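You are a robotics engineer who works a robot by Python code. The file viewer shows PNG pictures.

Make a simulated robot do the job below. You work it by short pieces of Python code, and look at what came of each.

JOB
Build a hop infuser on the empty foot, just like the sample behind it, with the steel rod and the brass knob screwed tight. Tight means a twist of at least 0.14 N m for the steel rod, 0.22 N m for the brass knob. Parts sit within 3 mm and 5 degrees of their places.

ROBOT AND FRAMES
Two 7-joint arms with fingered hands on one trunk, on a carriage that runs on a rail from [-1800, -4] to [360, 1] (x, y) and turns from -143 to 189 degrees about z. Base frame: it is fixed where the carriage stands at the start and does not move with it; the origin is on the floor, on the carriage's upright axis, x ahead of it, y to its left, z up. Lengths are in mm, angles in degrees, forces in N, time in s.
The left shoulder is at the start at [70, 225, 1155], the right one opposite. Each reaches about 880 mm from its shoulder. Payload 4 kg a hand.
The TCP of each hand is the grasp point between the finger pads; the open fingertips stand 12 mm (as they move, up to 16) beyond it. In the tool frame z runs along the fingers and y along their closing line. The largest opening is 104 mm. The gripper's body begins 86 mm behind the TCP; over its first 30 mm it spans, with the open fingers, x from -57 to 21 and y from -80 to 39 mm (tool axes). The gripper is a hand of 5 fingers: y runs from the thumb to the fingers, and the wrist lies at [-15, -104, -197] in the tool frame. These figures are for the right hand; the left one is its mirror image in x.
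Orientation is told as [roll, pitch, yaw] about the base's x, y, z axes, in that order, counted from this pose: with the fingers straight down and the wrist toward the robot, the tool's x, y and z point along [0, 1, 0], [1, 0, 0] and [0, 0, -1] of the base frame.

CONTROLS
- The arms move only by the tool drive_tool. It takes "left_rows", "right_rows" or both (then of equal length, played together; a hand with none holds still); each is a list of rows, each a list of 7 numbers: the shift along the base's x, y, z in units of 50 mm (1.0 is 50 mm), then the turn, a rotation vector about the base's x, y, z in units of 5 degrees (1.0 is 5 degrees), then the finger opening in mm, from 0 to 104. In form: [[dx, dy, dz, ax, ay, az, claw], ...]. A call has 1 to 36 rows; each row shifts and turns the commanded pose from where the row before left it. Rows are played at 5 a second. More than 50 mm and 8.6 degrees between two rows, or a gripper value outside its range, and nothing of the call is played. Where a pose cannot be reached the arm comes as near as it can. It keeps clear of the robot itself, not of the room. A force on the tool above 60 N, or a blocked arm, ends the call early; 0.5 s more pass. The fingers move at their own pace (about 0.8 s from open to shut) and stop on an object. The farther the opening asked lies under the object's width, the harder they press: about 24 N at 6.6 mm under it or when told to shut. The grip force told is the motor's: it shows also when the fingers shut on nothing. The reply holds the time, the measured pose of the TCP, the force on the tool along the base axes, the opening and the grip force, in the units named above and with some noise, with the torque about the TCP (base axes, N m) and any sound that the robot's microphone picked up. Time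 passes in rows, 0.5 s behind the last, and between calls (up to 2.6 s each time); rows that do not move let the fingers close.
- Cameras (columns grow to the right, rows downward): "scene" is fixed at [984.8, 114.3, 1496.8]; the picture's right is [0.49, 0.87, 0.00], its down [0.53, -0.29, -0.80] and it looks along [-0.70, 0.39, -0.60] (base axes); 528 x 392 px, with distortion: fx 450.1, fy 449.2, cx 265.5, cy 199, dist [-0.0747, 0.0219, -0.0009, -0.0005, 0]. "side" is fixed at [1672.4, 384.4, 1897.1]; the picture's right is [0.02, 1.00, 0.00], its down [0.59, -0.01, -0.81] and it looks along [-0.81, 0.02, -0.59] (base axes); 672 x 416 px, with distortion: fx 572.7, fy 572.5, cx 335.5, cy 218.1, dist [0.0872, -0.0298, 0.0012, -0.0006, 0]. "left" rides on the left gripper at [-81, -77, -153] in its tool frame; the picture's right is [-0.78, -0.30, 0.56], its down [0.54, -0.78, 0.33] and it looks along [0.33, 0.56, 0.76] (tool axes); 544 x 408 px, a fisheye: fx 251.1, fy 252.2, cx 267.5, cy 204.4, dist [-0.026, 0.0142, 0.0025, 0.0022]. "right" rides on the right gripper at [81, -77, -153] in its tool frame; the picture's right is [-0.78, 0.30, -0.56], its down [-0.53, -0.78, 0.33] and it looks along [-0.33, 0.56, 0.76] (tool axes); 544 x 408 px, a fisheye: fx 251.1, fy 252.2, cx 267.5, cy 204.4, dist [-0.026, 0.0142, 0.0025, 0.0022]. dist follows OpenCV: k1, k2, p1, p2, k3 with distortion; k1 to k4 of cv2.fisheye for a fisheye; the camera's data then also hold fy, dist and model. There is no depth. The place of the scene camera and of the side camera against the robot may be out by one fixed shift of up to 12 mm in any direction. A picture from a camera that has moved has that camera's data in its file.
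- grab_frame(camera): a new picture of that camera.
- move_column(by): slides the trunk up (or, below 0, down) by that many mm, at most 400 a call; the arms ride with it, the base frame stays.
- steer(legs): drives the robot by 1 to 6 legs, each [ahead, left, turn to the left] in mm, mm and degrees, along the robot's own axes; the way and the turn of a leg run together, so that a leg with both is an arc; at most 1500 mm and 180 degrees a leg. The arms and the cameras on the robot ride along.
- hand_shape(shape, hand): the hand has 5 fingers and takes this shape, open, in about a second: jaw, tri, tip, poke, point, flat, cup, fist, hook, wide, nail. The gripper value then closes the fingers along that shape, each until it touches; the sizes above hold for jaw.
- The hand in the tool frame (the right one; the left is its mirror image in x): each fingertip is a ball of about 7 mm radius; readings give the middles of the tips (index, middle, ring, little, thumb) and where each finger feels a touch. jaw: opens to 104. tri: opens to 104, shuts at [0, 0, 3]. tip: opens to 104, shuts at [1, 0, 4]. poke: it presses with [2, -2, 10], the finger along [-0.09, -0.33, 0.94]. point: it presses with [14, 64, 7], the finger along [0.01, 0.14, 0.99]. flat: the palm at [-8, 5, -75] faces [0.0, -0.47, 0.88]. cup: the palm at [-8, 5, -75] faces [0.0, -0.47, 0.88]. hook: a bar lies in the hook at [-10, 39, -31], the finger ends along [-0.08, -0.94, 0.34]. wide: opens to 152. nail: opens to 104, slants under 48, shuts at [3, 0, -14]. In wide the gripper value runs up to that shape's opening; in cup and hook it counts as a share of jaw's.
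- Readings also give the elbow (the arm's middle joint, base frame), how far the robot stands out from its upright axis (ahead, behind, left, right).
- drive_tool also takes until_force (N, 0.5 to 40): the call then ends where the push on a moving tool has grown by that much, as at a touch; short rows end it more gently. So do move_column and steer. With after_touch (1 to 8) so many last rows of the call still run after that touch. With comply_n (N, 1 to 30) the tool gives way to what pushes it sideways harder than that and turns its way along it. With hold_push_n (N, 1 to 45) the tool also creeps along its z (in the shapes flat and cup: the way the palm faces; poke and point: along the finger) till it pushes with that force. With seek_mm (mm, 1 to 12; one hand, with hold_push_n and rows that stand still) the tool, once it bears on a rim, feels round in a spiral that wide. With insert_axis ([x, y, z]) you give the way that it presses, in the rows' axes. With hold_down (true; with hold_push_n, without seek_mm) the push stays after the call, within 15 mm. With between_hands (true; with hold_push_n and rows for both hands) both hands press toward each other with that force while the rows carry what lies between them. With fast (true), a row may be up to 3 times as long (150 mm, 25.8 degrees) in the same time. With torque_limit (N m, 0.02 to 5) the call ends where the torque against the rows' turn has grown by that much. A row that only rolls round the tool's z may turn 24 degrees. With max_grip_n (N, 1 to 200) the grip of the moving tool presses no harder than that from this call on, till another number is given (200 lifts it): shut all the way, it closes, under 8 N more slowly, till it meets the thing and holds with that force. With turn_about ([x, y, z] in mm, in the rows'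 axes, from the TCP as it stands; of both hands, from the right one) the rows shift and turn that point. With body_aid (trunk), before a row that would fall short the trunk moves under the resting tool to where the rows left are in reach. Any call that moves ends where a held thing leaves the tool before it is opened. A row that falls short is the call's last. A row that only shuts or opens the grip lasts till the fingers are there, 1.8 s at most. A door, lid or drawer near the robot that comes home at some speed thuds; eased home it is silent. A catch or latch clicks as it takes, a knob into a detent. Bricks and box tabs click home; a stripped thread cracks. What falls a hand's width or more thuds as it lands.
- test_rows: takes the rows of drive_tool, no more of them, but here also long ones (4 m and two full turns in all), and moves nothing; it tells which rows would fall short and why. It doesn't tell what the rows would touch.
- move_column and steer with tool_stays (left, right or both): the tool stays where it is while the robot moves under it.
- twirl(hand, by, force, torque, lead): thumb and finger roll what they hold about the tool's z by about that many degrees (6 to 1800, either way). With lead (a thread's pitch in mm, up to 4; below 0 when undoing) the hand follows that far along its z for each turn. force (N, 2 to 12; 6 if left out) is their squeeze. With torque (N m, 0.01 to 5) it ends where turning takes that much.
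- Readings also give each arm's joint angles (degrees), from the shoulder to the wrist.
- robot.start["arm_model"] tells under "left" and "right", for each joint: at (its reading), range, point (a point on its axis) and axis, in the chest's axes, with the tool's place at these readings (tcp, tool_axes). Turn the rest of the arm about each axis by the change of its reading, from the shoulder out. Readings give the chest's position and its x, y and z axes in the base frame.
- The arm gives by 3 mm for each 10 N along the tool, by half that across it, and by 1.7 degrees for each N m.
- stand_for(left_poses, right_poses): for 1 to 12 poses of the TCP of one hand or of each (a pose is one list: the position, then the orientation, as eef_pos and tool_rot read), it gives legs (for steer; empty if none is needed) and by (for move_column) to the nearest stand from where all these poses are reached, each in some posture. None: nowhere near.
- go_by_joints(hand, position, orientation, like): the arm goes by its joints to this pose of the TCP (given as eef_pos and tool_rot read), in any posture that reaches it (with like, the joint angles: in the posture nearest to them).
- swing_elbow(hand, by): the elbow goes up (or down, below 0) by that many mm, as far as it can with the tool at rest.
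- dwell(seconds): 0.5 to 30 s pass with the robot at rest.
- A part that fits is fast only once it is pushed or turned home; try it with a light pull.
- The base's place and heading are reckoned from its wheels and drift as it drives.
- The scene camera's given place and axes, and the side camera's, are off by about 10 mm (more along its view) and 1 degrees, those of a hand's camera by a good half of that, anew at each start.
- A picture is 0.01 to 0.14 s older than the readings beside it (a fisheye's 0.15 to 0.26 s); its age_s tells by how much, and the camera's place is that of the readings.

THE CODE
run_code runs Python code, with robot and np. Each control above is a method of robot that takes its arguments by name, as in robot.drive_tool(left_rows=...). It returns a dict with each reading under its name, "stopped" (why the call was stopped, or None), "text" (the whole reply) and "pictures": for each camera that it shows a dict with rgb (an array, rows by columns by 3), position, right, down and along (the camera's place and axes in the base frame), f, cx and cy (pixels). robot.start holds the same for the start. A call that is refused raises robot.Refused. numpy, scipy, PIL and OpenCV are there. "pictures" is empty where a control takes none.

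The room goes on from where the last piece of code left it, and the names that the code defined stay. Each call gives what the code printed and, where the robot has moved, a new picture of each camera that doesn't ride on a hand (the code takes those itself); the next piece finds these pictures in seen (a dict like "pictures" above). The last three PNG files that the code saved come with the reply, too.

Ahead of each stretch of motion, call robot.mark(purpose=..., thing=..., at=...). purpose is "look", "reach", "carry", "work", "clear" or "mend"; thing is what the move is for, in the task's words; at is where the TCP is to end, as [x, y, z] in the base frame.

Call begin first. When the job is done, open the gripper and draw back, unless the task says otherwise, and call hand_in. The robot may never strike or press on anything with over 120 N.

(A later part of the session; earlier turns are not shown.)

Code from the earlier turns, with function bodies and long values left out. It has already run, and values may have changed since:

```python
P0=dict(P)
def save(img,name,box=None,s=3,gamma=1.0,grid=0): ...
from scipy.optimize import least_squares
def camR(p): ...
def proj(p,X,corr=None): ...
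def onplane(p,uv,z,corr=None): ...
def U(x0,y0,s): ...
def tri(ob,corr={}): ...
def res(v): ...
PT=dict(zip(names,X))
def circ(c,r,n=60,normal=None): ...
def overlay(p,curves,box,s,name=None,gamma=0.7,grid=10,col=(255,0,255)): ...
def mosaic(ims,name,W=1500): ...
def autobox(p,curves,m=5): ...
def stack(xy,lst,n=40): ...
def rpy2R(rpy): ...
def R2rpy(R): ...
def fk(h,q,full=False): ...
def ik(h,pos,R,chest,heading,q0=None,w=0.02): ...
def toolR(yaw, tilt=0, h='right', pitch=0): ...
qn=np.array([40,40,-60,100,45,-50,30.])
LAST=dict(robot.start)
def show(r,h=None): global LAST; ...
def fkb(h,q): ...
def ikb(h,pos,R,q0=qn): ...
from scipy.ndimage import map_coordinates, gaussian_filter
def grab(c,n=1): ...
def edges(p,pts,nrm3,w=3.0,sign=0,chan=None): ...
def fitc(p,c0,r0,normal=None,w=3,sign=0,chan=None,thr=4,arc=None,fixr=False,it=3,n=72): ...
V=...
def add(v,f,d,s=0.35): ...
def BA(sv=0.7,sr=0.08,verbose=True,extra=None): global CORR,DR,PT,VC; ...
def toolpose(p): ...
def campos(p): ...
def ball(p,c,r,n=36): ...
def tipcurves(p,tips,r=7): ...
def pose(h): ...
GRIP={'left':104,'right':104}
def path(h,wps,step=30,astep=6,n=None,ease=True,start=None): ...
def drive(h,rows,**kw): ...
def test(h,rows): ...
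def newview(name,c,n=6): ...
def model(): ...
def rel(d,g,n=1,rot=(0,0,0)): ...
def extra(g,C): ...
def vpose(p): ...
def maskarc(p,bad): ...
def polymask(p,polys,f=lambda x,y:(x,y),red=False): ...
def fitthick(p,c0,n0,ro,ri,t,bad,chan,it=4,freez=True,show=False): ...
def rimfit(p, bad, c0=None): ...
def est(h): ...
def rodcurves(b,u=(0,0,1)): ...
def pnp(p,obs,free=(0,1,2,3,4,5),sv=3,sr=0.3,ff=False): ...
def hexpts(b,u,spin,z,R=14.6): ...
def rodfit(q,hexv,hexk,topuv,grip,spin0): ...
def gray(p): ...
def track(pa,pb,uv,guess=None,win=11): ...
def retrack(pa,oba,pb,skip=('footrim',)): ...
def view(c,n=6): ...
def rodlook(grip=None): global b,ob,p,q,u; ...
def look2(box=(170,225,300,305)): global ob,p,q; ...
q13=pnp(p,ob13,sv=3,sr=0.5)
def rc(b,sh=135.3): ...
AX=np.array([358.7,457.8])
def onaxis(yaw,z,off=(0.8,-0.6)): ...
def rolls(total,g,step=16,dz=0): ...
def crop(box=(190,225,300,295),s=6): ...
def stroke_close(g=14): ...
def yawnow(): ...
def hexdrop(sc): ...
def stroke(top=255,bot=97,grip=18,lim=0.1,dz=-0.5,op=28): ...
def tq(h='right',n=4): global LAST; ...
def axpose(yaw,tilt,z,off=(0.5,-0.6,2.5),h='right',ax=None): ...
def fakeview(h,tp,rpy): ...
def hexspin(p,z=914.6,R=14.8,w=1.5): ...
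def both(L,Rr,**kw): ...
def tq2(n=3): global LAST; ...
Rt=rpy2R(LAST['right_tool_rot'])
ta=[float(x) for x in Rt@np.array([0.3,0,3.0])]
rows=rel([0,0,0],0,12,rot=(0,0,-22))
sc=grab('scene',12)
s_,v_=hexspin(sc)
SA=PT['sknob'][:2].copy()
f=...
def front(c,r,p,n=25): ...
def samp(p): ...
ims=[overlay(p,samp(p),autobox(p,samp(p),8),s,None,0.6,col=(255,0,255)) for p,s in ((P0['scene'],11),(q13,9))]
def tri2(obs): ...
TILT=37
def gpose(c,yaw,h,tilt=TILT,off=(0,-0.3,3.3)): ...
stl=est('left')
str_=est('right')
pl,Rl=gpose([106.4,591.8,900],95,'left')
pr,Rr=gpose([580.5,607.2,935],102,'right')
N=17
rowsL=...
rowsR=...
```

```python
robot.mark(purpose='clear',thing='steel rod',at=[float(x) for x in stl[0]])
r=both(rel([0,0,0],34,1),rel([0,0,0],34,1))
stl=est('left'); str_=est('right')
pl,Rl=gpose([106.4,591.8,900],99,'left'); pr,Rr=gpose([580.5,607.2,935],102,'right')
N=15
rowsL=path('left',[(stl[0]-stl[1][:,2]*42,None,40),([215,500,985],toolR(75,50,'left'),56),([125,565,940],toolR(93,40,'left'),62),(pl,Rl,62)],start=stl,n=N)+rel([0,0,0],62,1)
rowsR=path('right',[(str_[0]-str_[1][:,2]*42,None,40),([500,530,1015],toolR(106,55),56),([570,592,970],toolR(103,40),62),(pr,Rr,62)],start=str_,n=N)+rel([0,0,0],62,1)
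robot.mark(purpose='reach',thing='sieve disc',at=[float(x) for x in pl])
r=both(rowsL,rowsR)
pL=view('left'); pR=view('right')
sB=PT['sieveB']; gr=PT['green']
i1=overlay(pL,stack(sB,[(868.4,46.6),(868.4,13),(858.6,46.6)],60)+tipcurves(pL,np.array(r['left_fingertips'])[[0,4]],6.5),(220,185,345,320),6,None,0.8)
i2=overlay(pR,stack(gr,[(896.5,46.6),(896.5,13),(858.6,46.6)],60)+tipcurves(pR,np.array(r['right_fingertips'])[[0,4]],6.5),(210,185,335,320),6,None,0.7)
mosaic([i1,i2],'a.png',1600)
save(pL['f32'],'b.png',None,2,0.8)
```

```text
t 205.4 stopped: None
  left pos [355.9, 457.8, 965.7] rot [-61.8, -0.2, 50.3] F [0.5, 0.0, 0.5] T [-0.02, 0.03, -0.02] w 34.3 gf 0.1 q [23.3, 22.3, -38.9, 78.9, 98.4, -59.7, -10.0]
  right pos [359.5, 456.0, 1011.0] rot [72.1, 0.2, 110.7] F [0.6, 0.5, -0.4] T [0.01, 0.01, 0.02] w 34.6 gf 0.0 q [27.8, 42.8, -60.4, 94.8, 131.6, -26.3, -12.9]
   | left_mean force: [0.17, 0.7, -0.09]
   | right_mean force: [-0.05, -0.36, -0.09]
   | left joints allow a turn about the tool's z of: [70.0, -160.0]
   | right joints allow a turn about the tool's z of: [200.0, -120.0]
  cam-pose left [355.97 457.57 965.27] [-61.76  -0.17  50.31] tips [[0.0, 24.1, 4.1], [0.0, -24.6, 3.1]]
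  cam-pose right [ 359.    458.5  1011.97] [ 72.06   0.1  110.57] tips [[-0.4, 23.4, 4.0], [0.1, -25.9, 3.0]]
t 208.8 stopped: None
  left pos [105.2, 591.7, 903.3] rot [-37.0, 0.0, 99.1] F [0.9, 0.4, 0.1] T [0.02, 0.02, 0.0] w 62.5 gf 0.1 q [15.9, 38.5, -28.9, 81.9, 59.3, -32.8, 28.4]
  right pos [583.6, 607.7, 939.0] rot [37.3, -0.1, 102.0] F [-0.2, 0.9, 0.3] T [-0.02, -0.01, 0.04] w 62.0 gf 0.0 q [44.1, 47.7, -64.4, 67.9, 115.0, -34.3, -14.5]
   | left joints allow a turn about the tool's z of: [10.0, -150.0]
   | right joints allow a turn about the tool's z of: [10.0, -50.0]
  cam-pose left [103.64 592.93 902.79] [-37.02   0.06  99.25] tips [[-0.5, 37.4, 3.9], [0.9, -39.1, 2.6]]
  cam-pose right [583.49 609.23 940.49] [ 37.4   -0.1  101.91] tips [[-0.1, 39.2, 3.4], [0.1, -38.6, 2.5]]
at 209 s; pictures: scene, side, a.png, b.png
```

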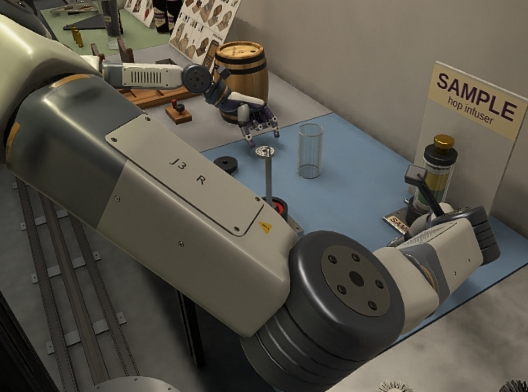

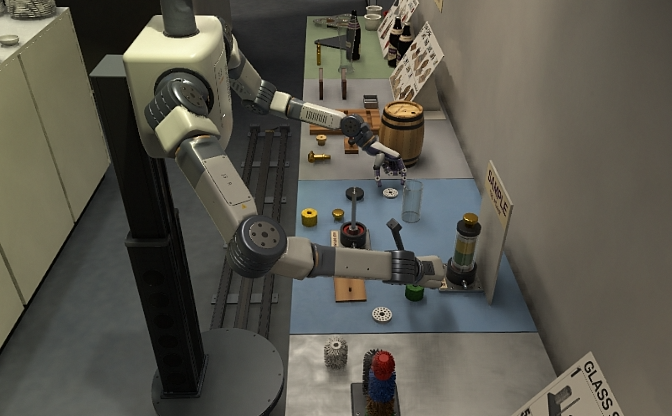

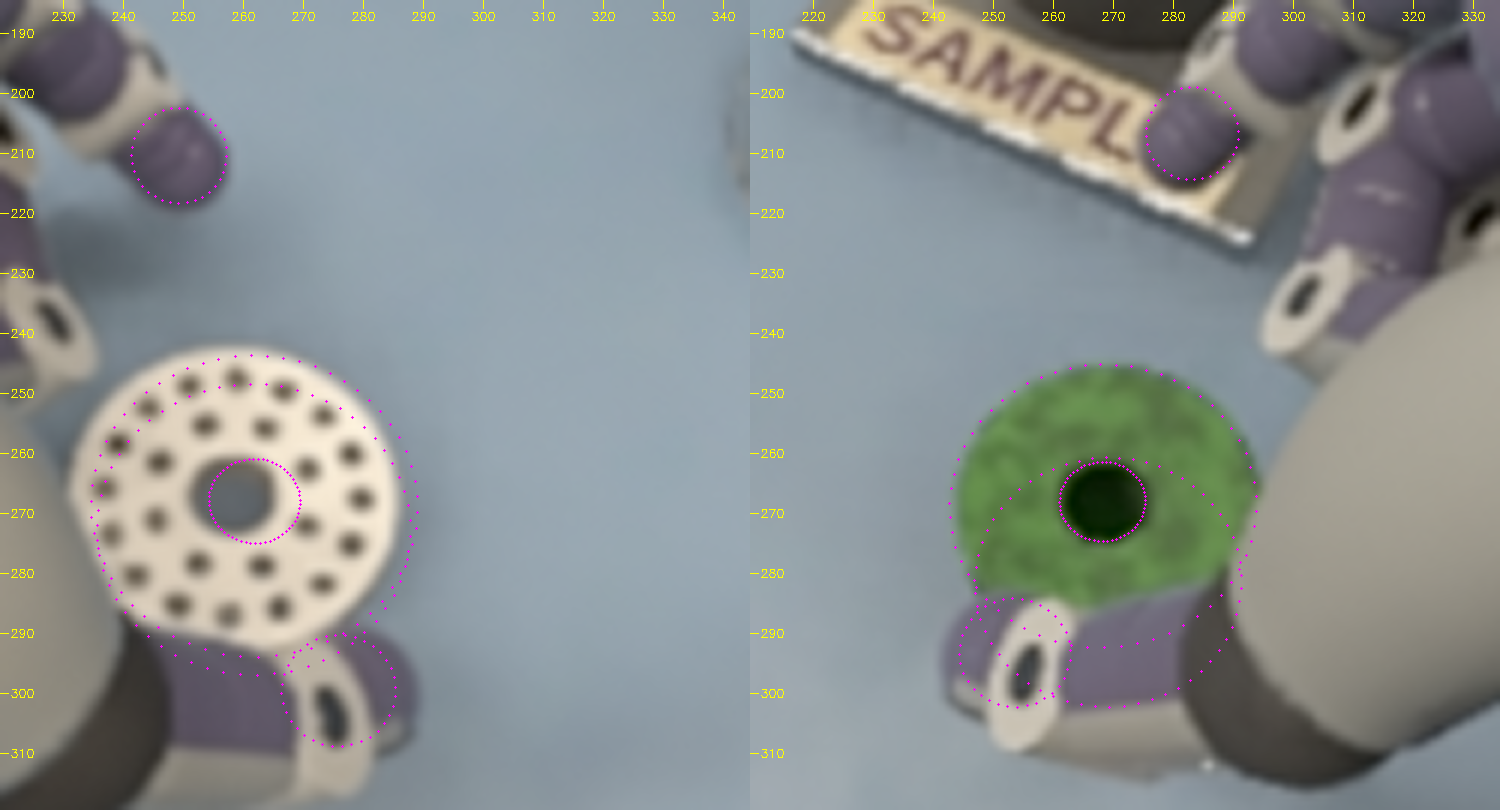

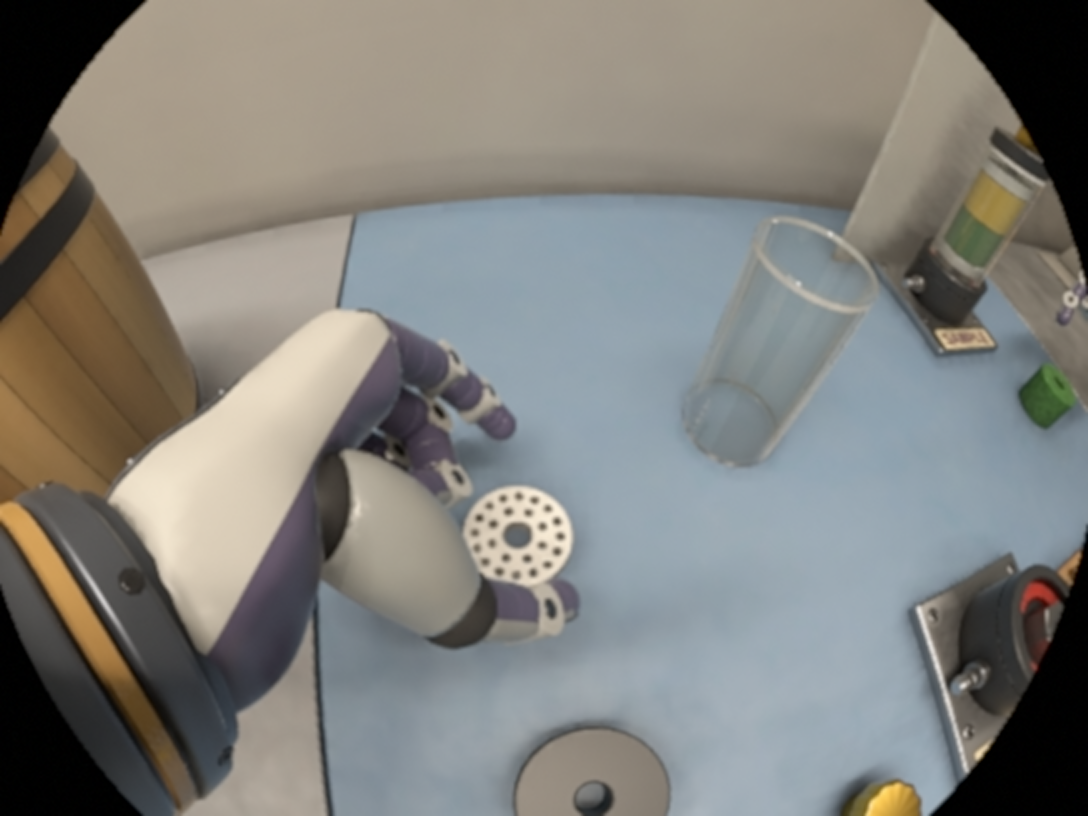

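```python
f=fitc(pL,PT['sieveB']+[-3,0,0],6.5,sign=1,w=3); print(f['c'],f['r'])
f2=fitc(pL,f['c'],23.3,sign=-1,w=2.5,thr=6); print(f2['c'],f2['r'])
tp,Rt=vpose(pL); tips=np.array(LAST['left_fingertips'])[[0,4]]; mid=tp+Rt@np.array([0,-0.5,3.3])
d=np.r_[(f['c'][:2]+f2['c'][:2])/2-mid[:2],0]; print('shift',d,'z',tp[2])
robot.mark(purpose='reach',thing='sieve disc',at=[float(x) for x in tp+d+[0,0,-32]])
r=drive('left',rel(d+[0,0,-25],60,5)+rel([0,0,-12],60,12),until_force=2.0)
pL=view('left'); tp,Rt=vpose(pL)
f=fitc(pL,f['c'],6.5,sign=1,w=4); print(f['c'],f['r'],'in tool',Rt.T@(f['c']-tp))
overlay(pL,stack(f['c'],[(868.4,46.6),(868.4,13)],60)+tipcurves(pL,np.array(r['left_fingertips'])[[0,4]],6.5),(210,185,335,320),7,'a.png',0.8)
```

```text
[103.3  592.78 868.55] 6.266427230311199
[103.34 592.98 868.55] 23.30375133243901
shift [-2.36  0.13  0.  ] z 902.7872936763039
t 212.2 stopped: stopped in row 14 (left hand): the force on the tool changed by as much as was asked; the commanded pose now lies on the row's line, as far along as the tool got
  left pos [101.9, 592.8, 871.8] rot [-37.0, 0.0, 99.1] F [-0.2, 0.0, -0.9] T [-0.04, -0.01, -0.02] w 59.7 gf 0.0 q [16.5, 36.4, -30.5, 75.7, 63.8, -29.2, 21.6]
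   | left_touch: [-, -, -, -, [5.1, -40.6, 10.9]]
   | left joints allow a turn about the tool's z of: [0.0, -140.0]
   | stopped in row 14 (left hand): the force on the tool changed by as much as was asked; the commanded pose now lies on the row's line, as far along as the tool got
  cam-pose [101.6  592.79 871.45] [-36.86   0.18  99.2 ] tips [[-0.1, 37.0, 4.4], [-1.8, -38.8, 2.5]]
[105.74 590.81 868.55] 6.534200157922688 in tool [-1.28 -2.61  4.59]
at 212 s; pictures: scene, side, a.png
```

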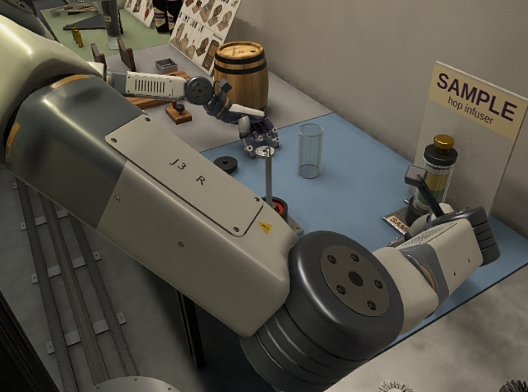

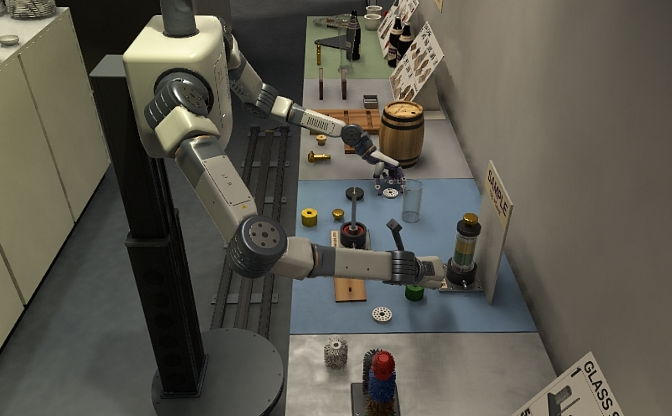

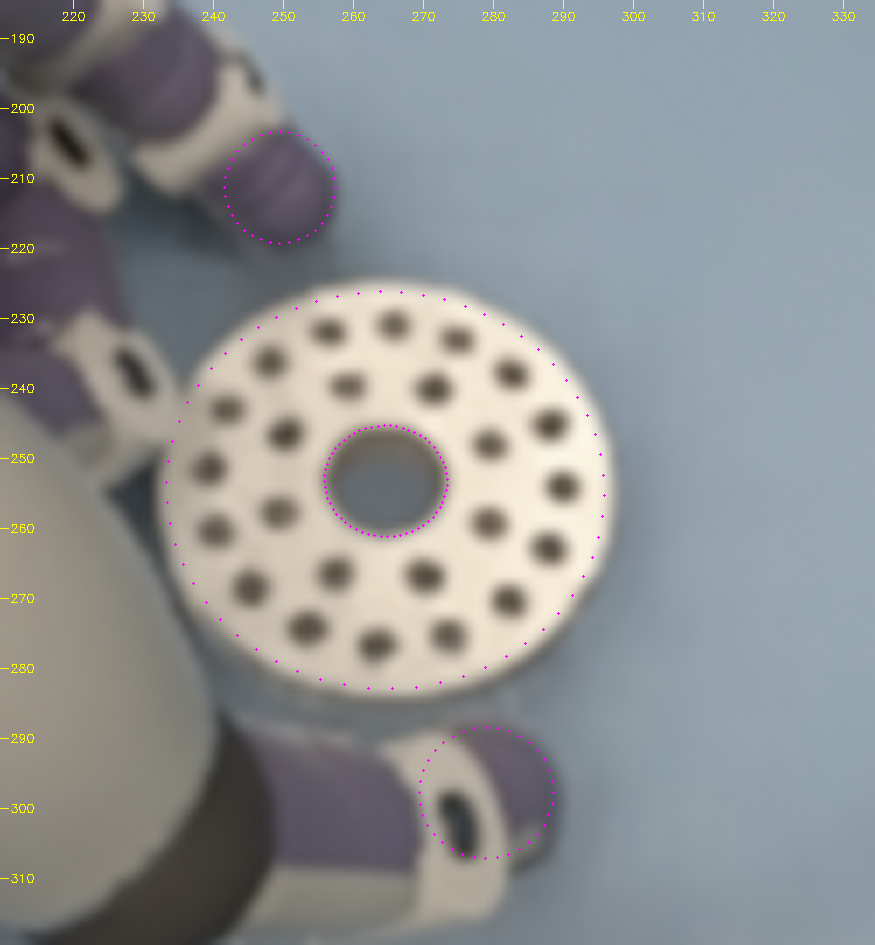

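```python
f2=fitc(pL,f['c'],24,sign=-1,w=2.5,thr=6); print(f2['c'],f2['r'],f2['med'])
def holes(p,c,z,rr):
    out=[]
    g=gaussian_filter(p['f32'].mean(2),1.0)
    from scipy.ndimage import minimum_filter
    m=(g==minimum_filter(g,5)); ys,xs=np.where(m); W=onplane(p,np.c_[xs,ys],z); d=np.linalg.norm(W[:,:2]-c[:2],axis=1)
    for x,y in zip(xs[(d>rr-2.5)&(d<rr+2.5)],ys[(d>rr-2.5)&(d<rr+2.5)]):
        dx=0.5*(g[y,x-1]-g[y,x+1])/(g[y,x-1]-2*g[y,x]+g[y,x+1]); dy=0.5*(g[y-1,x]-g[y+1,x])/(g[y-1,x]-2*g[y,x]+g[y+1,x]); out.append((x+dx,y+dy))
    W=onplane(p,out,z)[:,:2]
    s=least_squares(lambda v:np.linalg.norm(W-v[:2],axis=1)-v[2],[c[0],c[1],rr],loss='cauchy',f_scale=0.3); return s.x,len(out)
print('left now',holes(pL,f['c'],868.5,19))
print('scene A',holes(V['scene'],PT['sieveA'],868.5,19),'R2 A',holes(V['R2'],PT['sieveA'],868.5,19))
for v in ('scene','R2'):
    a=fitc(V[v],PT['sieveA'],23.6,sign=-1,w=2,thr=6); print(v,a['r'])
```

```text
[105.75 590.88 868.55] 24.104492405178046 0.09510768258978747
left now (array([105.7 , 590.91,  18.87]), 16)
scene A (array([655.42, 516.79,  19.04]), 12) R2 A (array([655.69, 516.41,  19.02]), 10)
scene 24.242930879219443
R2 24.591927586731707
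at 212 s; pictures: none, as the robot has not moved
```

```python
mid=tp+Rt@np.array([-0.3,-0.7,3.4]); d=np.r_[f2['c'][:2]-mid[:2],0]; print(d,mid)
r=drive('left',rel(d,56,1)+rel([0,0,0],38,1),max_grip_n=7)
if r['left_grip_width']>40 and r['left_finger_force']>3:
    robot.mark(purpose='carry',thing='sieve disc',at=[float(x) for x in tp+[0,0,30]])
    r=drive('left',rel([0,0,5],38,1)+rel([0,0,10],38,1)+rel([2,-2,15],38,1))
pL=view('left'); tp,Rt=vpose(pL)
save(pL['f32'],'a.png',(210,185,335,320),7,0.8,10)
```

```text
[ 1.79 -1.57  0.  ] [103.96 592.45 868.92]
t 213.3 stopped: None
  left pos [103.3, 589.3, 872.0] rot [-37.0, 0.0, 99.1] F [0.9, 0.4, 0.6] T [-0.04, -0.01, 0.01] w 43.3 gf 7.0 q [16.0, 36.5, -30.4, 76.3, 63.2, -29.1, 22.2]
   | left_touch: [[0.8, 24.7, 4.2], -, -, -, [-0.2, -24.3, 5.1]]
   | left joints allow a turn about the tool's z of: [0.0, -140.0]
  cam-pose [102.11 590.29 872.16] [-36.92   0.12  99.24] tips [[0.2, 28.9, 4.1], [-0.7, -29.2, 2.7]]
t 214.4 stopped: None
  left pos [104.7, 587.7, 902.7] rot [-36.9, -0.1, 99.2] F [-0.4, 0.0, 0.4] T [0.04, 0.0, 0.03] w 43.4 gf 7.1 q [15.1, 38.4, -28.5, 82.6, 58.6, -32.7, 28.8]
   | left_touch: [[0.4, 24.5, 3.0], -, -, -, [-0.5, -24.7, 5.2]]
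   | left joints allow a turn about the tool's z of: [10.0, -150.0]
  cam-pose [105.75 588.04 901.26] [-36.86   0.03  99.18] tips [[-0.1, 27.0, 4.3], [-1.5, -29.5, 3.6]]
at 214 s; pictures: scene, side, a.png
```

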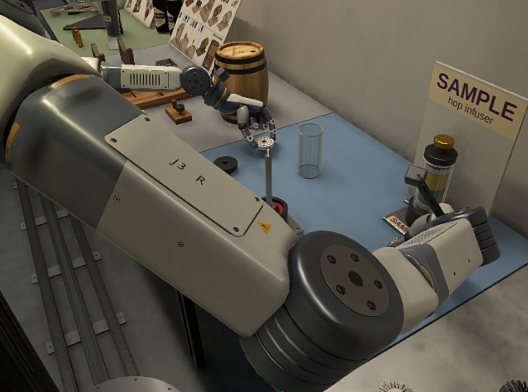

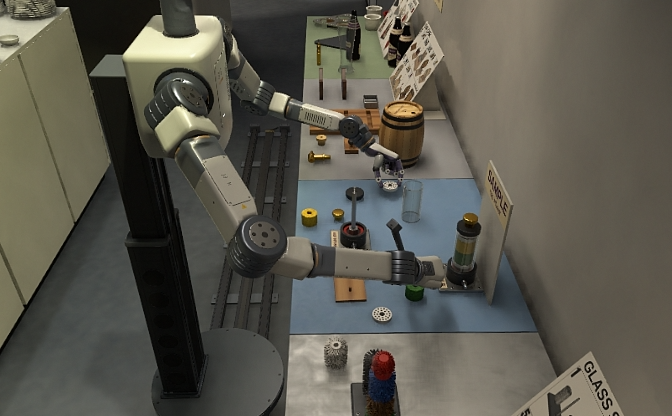

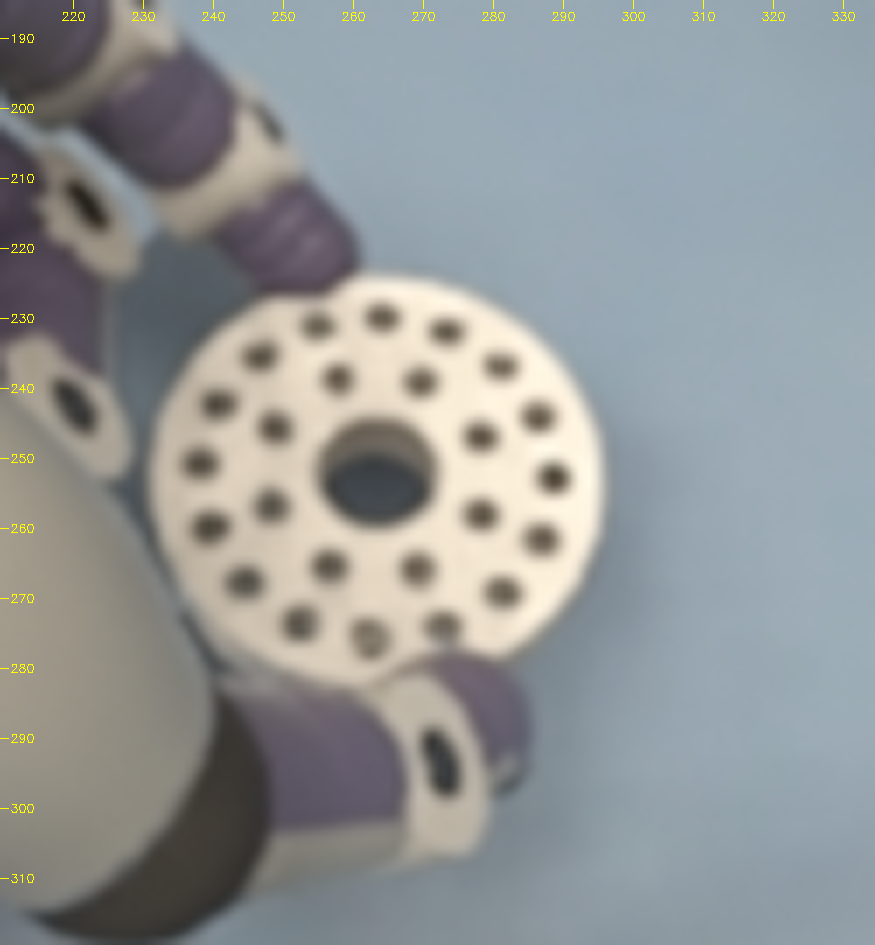

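```python
def holeuv(p,c,nrm,rr=19):
    from scipy.ndimage import minimum_filter
    g=gaussian_filter(p['f32'].mean(2),1.0); m=(g==minimum_filter(g,5)); ys,xs=np.where(m)
    ring=proj(p,circ(c,rr,200,nrm)); out=[]
    for x,y in zip(xs,ys):
        if 1<x<g.shape[1]-2 and 1<y<g.shape[0]-2 and np.hypot(*(ring-[x,y]).T).min()<3 and g[y,x]<0.8*g[y-4:y+5,x-4:x+5].max():
            dx=0.5*(g[y,x-1]-g[y,x+1])/(g[y,x-1]-2*g[y,x]+g[y,x+1]); dy=0.5*(g[y-1,x]-g[y+1,x])/(g[y-1,x]-2*g[y,x]+g[y+1,x]); out.append((x+dx,y+dy))
    return np.array(out)
def discpose(p,c0,n0=(0,0,1)):
    uv=holeuv(p,c0,n0)
    def f(x):
        ring=proj(p,circ(x[:3],19.0,720,[x[3],x[4],1])); dd=np.linalg.norm(ring[None]-uv[:,None],axis=2); k=dd.argmin(1)
        t=np.roll(ring,-1,0)[k]-np.roll(ring,1,0)[k]; t/=np.linalg.norm(t,axis=1)[:,None]; e=uv-ring[k]
        return np.r_[(e[:,0]*t[:,1]-e[:,1]*t[:,0])/0.15,x[3:5]/0.1,(x[2]-c0[2])/1.5]
    s=least_squares(f,np.r_[c0,n0[0],n0[1]],loss='cauchy',diff_step=None,x_scale=[1,1,1,.02,.02]); return s.x[:3],np.r_[s.x[3:5],1],len(uv)
c,nn,k=discpose(pL,tp+Rt@[-0.3,-1,4]); off=Rt.T@(c-tp); print(c,nn,k,'in tool',off)
R1_=toolR(66,TILT,'left'); end=np.r_[AX,1071]-R1_@off
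rows=path('left',[([125,565,985],toolR(94,TILT,'left'),38),([240,495,1075],toolR(78,TILT,'left'),38),(end+[-18,3,6],toolR(67,TILT,'left'),38),(end,R1_,38)],step=26,start=est('left'))+rel([0,0,0],38,2)
test('left',rows)
robot.mark(purpose='carry',thing='sieve disc',at=[float(x) for x in end])
r=drive('left',rows)
pL=view('left'); tp,Rt=vpose(pL); c,nn,k=discpose(pL,tp+Rt@off); print(c,nn,k,'in tool',Rt.T@(c-tp))
rodc=rc([358.7,457.8,899.8])+[circ(np.r_[AX,z],5.4,20) for z in (950,980,1012)]
i1=overlay(pL,rodc+model()['foot'][:2]+model()['pts']+[circ(c,19,40,nn)],(190,190,370,380),5,None,0.7,col=(255,0,0))
sc=grab('scene',10); sd=grab('side',10); dc=[circ(c,24,40,nn),circ(c,6.5,20,nn)]
i2=overlay(sc,rodc+dc,(245,120,295,170),10,None,0.7); i3=overlay(sd,rodc+dc,(335,160,375,205),10,None,0.7)
i23=np.zeros((950,500,3),np.uint8); i23[:500]=i2; i23[500:950,:400]=i3
mosaic([i1,i23],'a.png')
```

```text
[109.21 587.6  897.28] [ 0.03 -0.    1.  ] 16 in tool [-0.29 -0.98  5.19]
20 rows: every row is in reach
left fingertips at the last pose, as now bent (base frame): [[370.0, 484.0, 1071.0], [316.0, 476.0, 1116.0], [300.0, 481.0, 1112.0], [288.0, 484.0, 1109.0], [346.0, 431.0, 1073.0]]
t 218.5 stopped: None
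  left pos [355.6, 460.0, 1073.6] rot [-37.0, 0.1, 66.1] F [0.2, 0.0, -1.4] T [0.0, -0.01, 0.02] w 41.8 gf 7.3 q [28.0, 29.5, -42.2, 115.8, 51.5, -62.9, 42.2]
   | left_mean force: [0.35, 0.07, -0.28]
   | left_touch: [[-0.4, 23.4, 3.9], -, -, -, [0.9, -25.9, 5.0]]
   | right_mean force: [0.11, 0.4, -0.07]
   | left joints allow a turn about the tool's z of: [200.0, -130.0]
  cam-pose [ 357.21  460.3  1074.81] [-37.15   0.17  66.24] tips [[-0.1, 27.0, 4.3], [-1.5, -29.5, 3.6]]
[ 360.03  457.79 1070.55] [ 0.   -0.01  1.  ] 16 in tool [-0.29 -1.14  5.57]
at 219 s; pictures: scene, side, a.png
```

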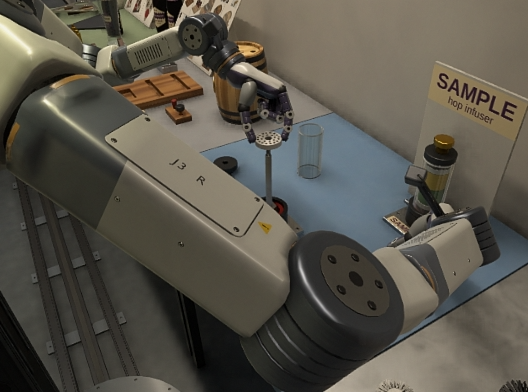

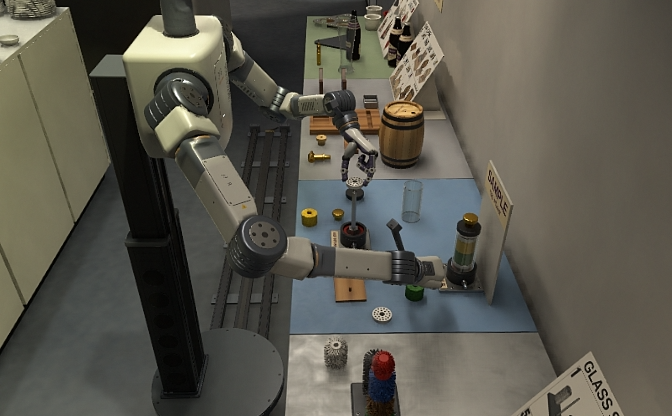

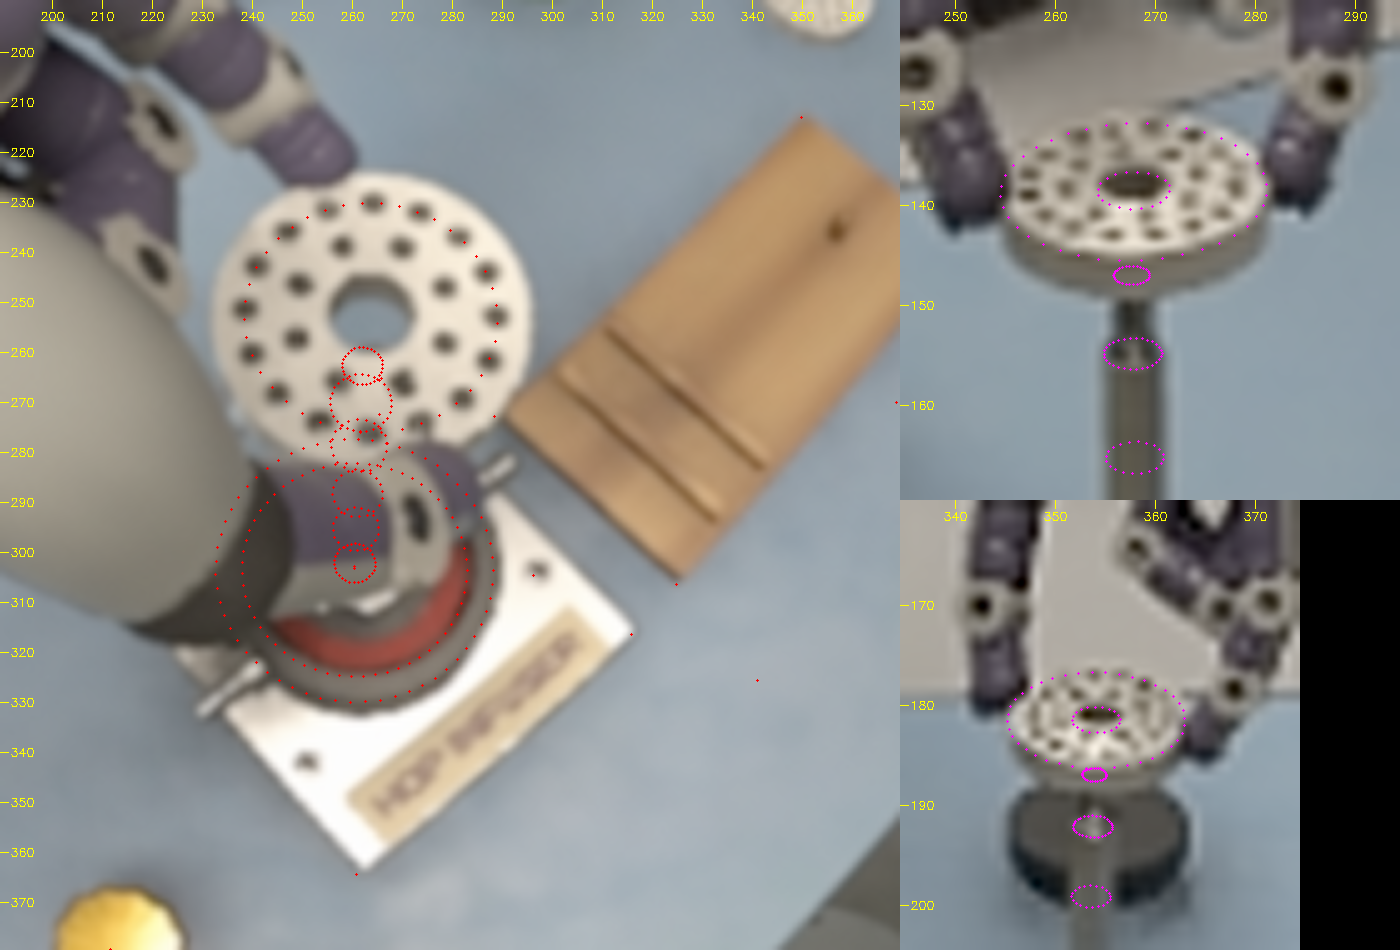

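```python
robot.mark(purpose='carry',thing='sieve disc',at=[356.8,460.3,1028])
r=drive('left',rel([-0.3,0.1,-20],38,5)+rel([0,0,-12],38,5)+rel([0,0,-14],38,4),until_force=2.5)
pL=view('left'); tp,Rt=vpose(pL); c,nn,k=discpose(pL,tp+Rt@off); print(c,nn,k,'in tool',Rt.T@(c-tp))
i1=overlay(pL,rodc[:2]+model()['pts'],(200,190,330,310),7,None,0.7,col=(255,0,0))
sc=grab('scene',6); i2=save(sc['f32'],None,(240,120,300,190),9,0.7,10)
mosaic([i1,i2],'a.png')
```

```text
t 221.7 stopped: None
  left pos [354.8, 458.9, 1028.3] rot [-37.1, 0.1, 66.0] F [0.9, 0.3, 0.6] T [0.03, -0.01, -0.01] w 42.2 gf 7.2 q [24.1, 29.5, -43.7, 111.5, 50.2, -56.8, 37.7]
   | left_touch: [[-0.2, 22.8, 3.6], -, -, -, [-0.2, -25.1, 5.7]]
   | left joints allow a turn about the tool's z of: [190.0, -140.0]
  cam-pose [ 355.2   459.52 1025.95] [-37.09   0.11  66.24] tips [[-0.1, 27.0, 4.3], [-1.5, -29.5, 3.6]]
[ 357.91  456.53 1021.94] [-0.01  0.01  1.  ] 16 in tool [-0.52 -1.64  5.43]
at 222 s; pictures: scene, side, a.png
```

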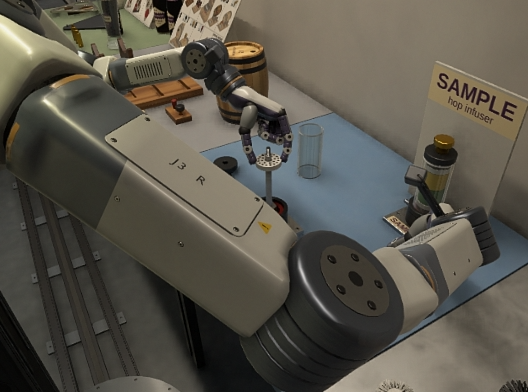

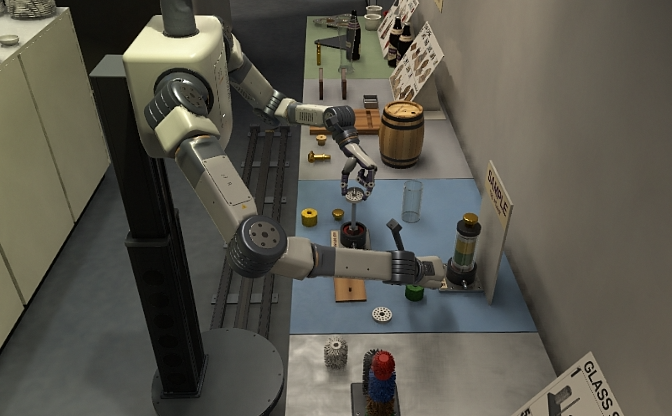

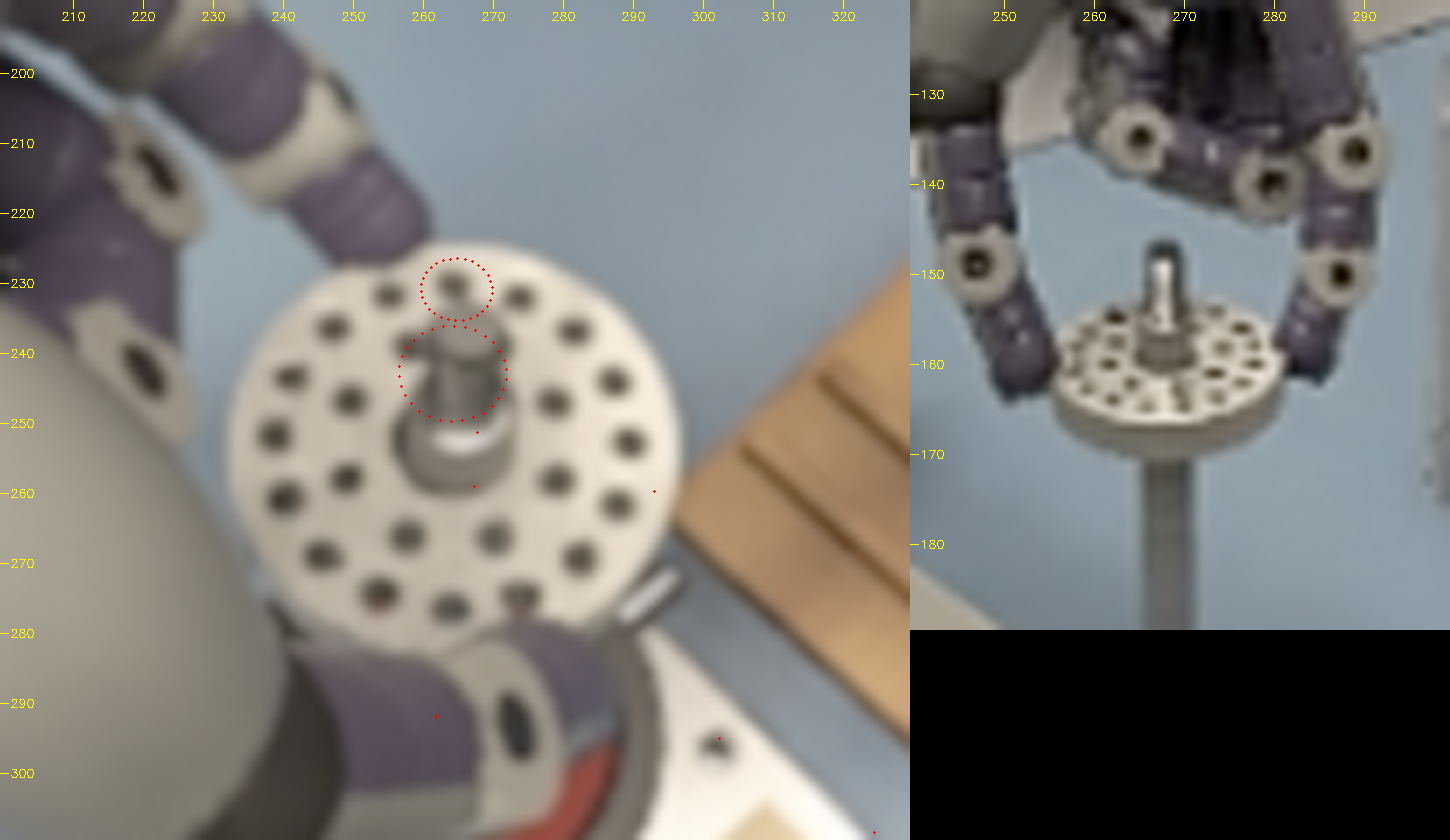

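```python
robot.mark(purpose='carry',thing='sieve disc',at=[356,460,929])
r=drive('left',rel([0.8,0.3,-10],38,2)+rel([0,0,-80],38,16)+rel([0,0,-15],38,10),until_force=2.5)
pL=view('left'); tp,Rt=vpose(pL); c,nn,k=discpose(pL,tp+Rt@off); print(c,nn,k,'in tool',Rt.T@(c-tp))
i1=overlay(pL,rodc[:2]+model()['pts'],(190,130,340,320),5,None,0.7,col=(255,0,0))
sd=grab('side',6); i2=overlay(sd,[circ([*AX,z],24,30) for z in (924.6,)],(330,160,380,245),11,None,0.7)
mosaic([i1,i2],'a.png')
```

```text
t 226.1 stopped: stopped in row 19 (left hand): the force on the tool changed by as much as was asked; the commanded pose now lies on the row's line, as far along as the tool got
  left pos [355.4, 460.6, 941.0] rot [-37.0, 0.2, 66.2] F [0.0, 1.1, 0.3] T [0.01, 0.0, 0.02] w 38.8 gf 0.1 q [19.6, 27.6, -46.8, 100.1, 50.7, -45.7, 28.3]
   | left_touch: [[1.5, 22.2, 3.6], -, -, -, -]
   | left joints allow a turn about the tool's z of: [170.0, -160.0]
   | stopped in row 19 (left hand): the force on the tool changed by as much as was asked; the commanded pose now lies on the row's line, as far along as the tool got
  cam-pose [357.31 460.52 941.78] [-37.06   0.23  66.13] tips [[-0.2, 26.9, 4.4], [0.6, -28.2, 3.1]]
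[358.   452.89 937.54] [ 0.07 -0.29  1.  ] 6 in tool [-0.4  -6.67  5.65]
at 226 s; pictures: scene, side, a.png
```

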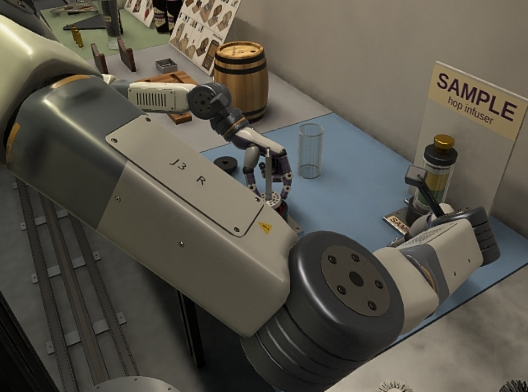

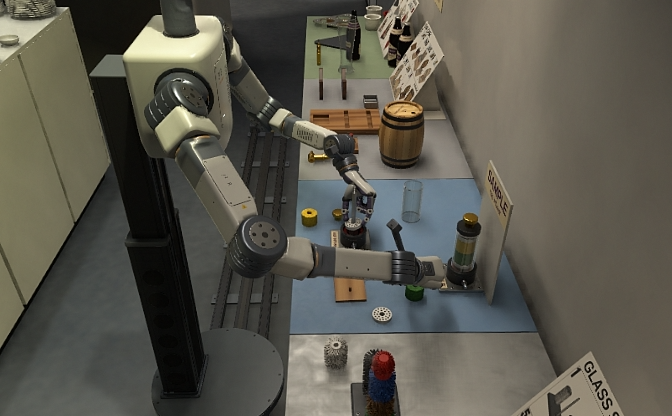

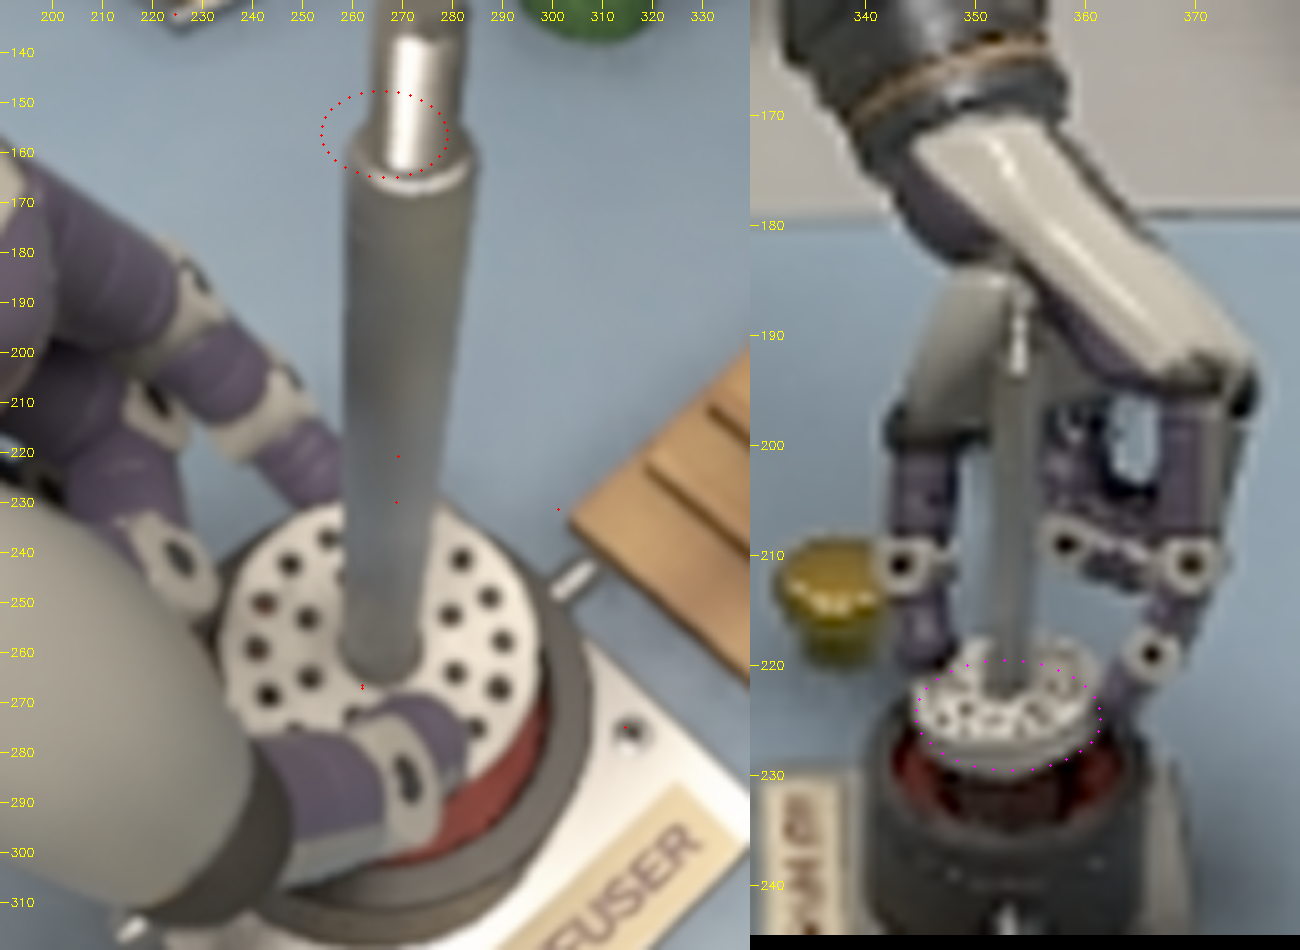

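```python
robot.mark(purpose='clear',thing='sieve disc',at=[356,460.5,941.5])
r=drive('left',rel([0,0,0],60,1))
pL=view('left'); tp,Rt=vpose(pL)
i1=overlay(pL,[circ([*AX,924.6],r_,40) for r_ in (19,24)],(200,190,330,320),6,None,0.7,col=(255,0,0))
sd=grab('side',8); i2=overlay(sd,[circ([*AX,z],24,30) for z in (924.6,)],(335,205,375,245),18,None,0.7)
mosaic([i1,i2],'a.png',1600)
```

```text
t 226.8 stopped: None
  left pos [355.3, 460.7, 941.0] rot [-37.0, 0.2, 66.2] F [0.2, 0.4, -0.1] T [0.02, 0.0, 0.0] w 59.0 gf 0.1 q [19.5, 27.7, -46.8, 100.1, 50.7, -45.6, 28.3]
   | left_mean force: [-0.09, 0.15, -0.26]
   | right_mean force: [0.18, -0.17, 0.24]
   | left joints allow a turn about the tool's z of: [170.0, -160.0]
  cam-pose [357.24 460.68 941.81] [-37.07   0.21  66.14] tips [[-0.5, 37.9, 3.6], [0.8, -38.2, 3.5]]
at 227 s; pictures: scene, side, a.png
```

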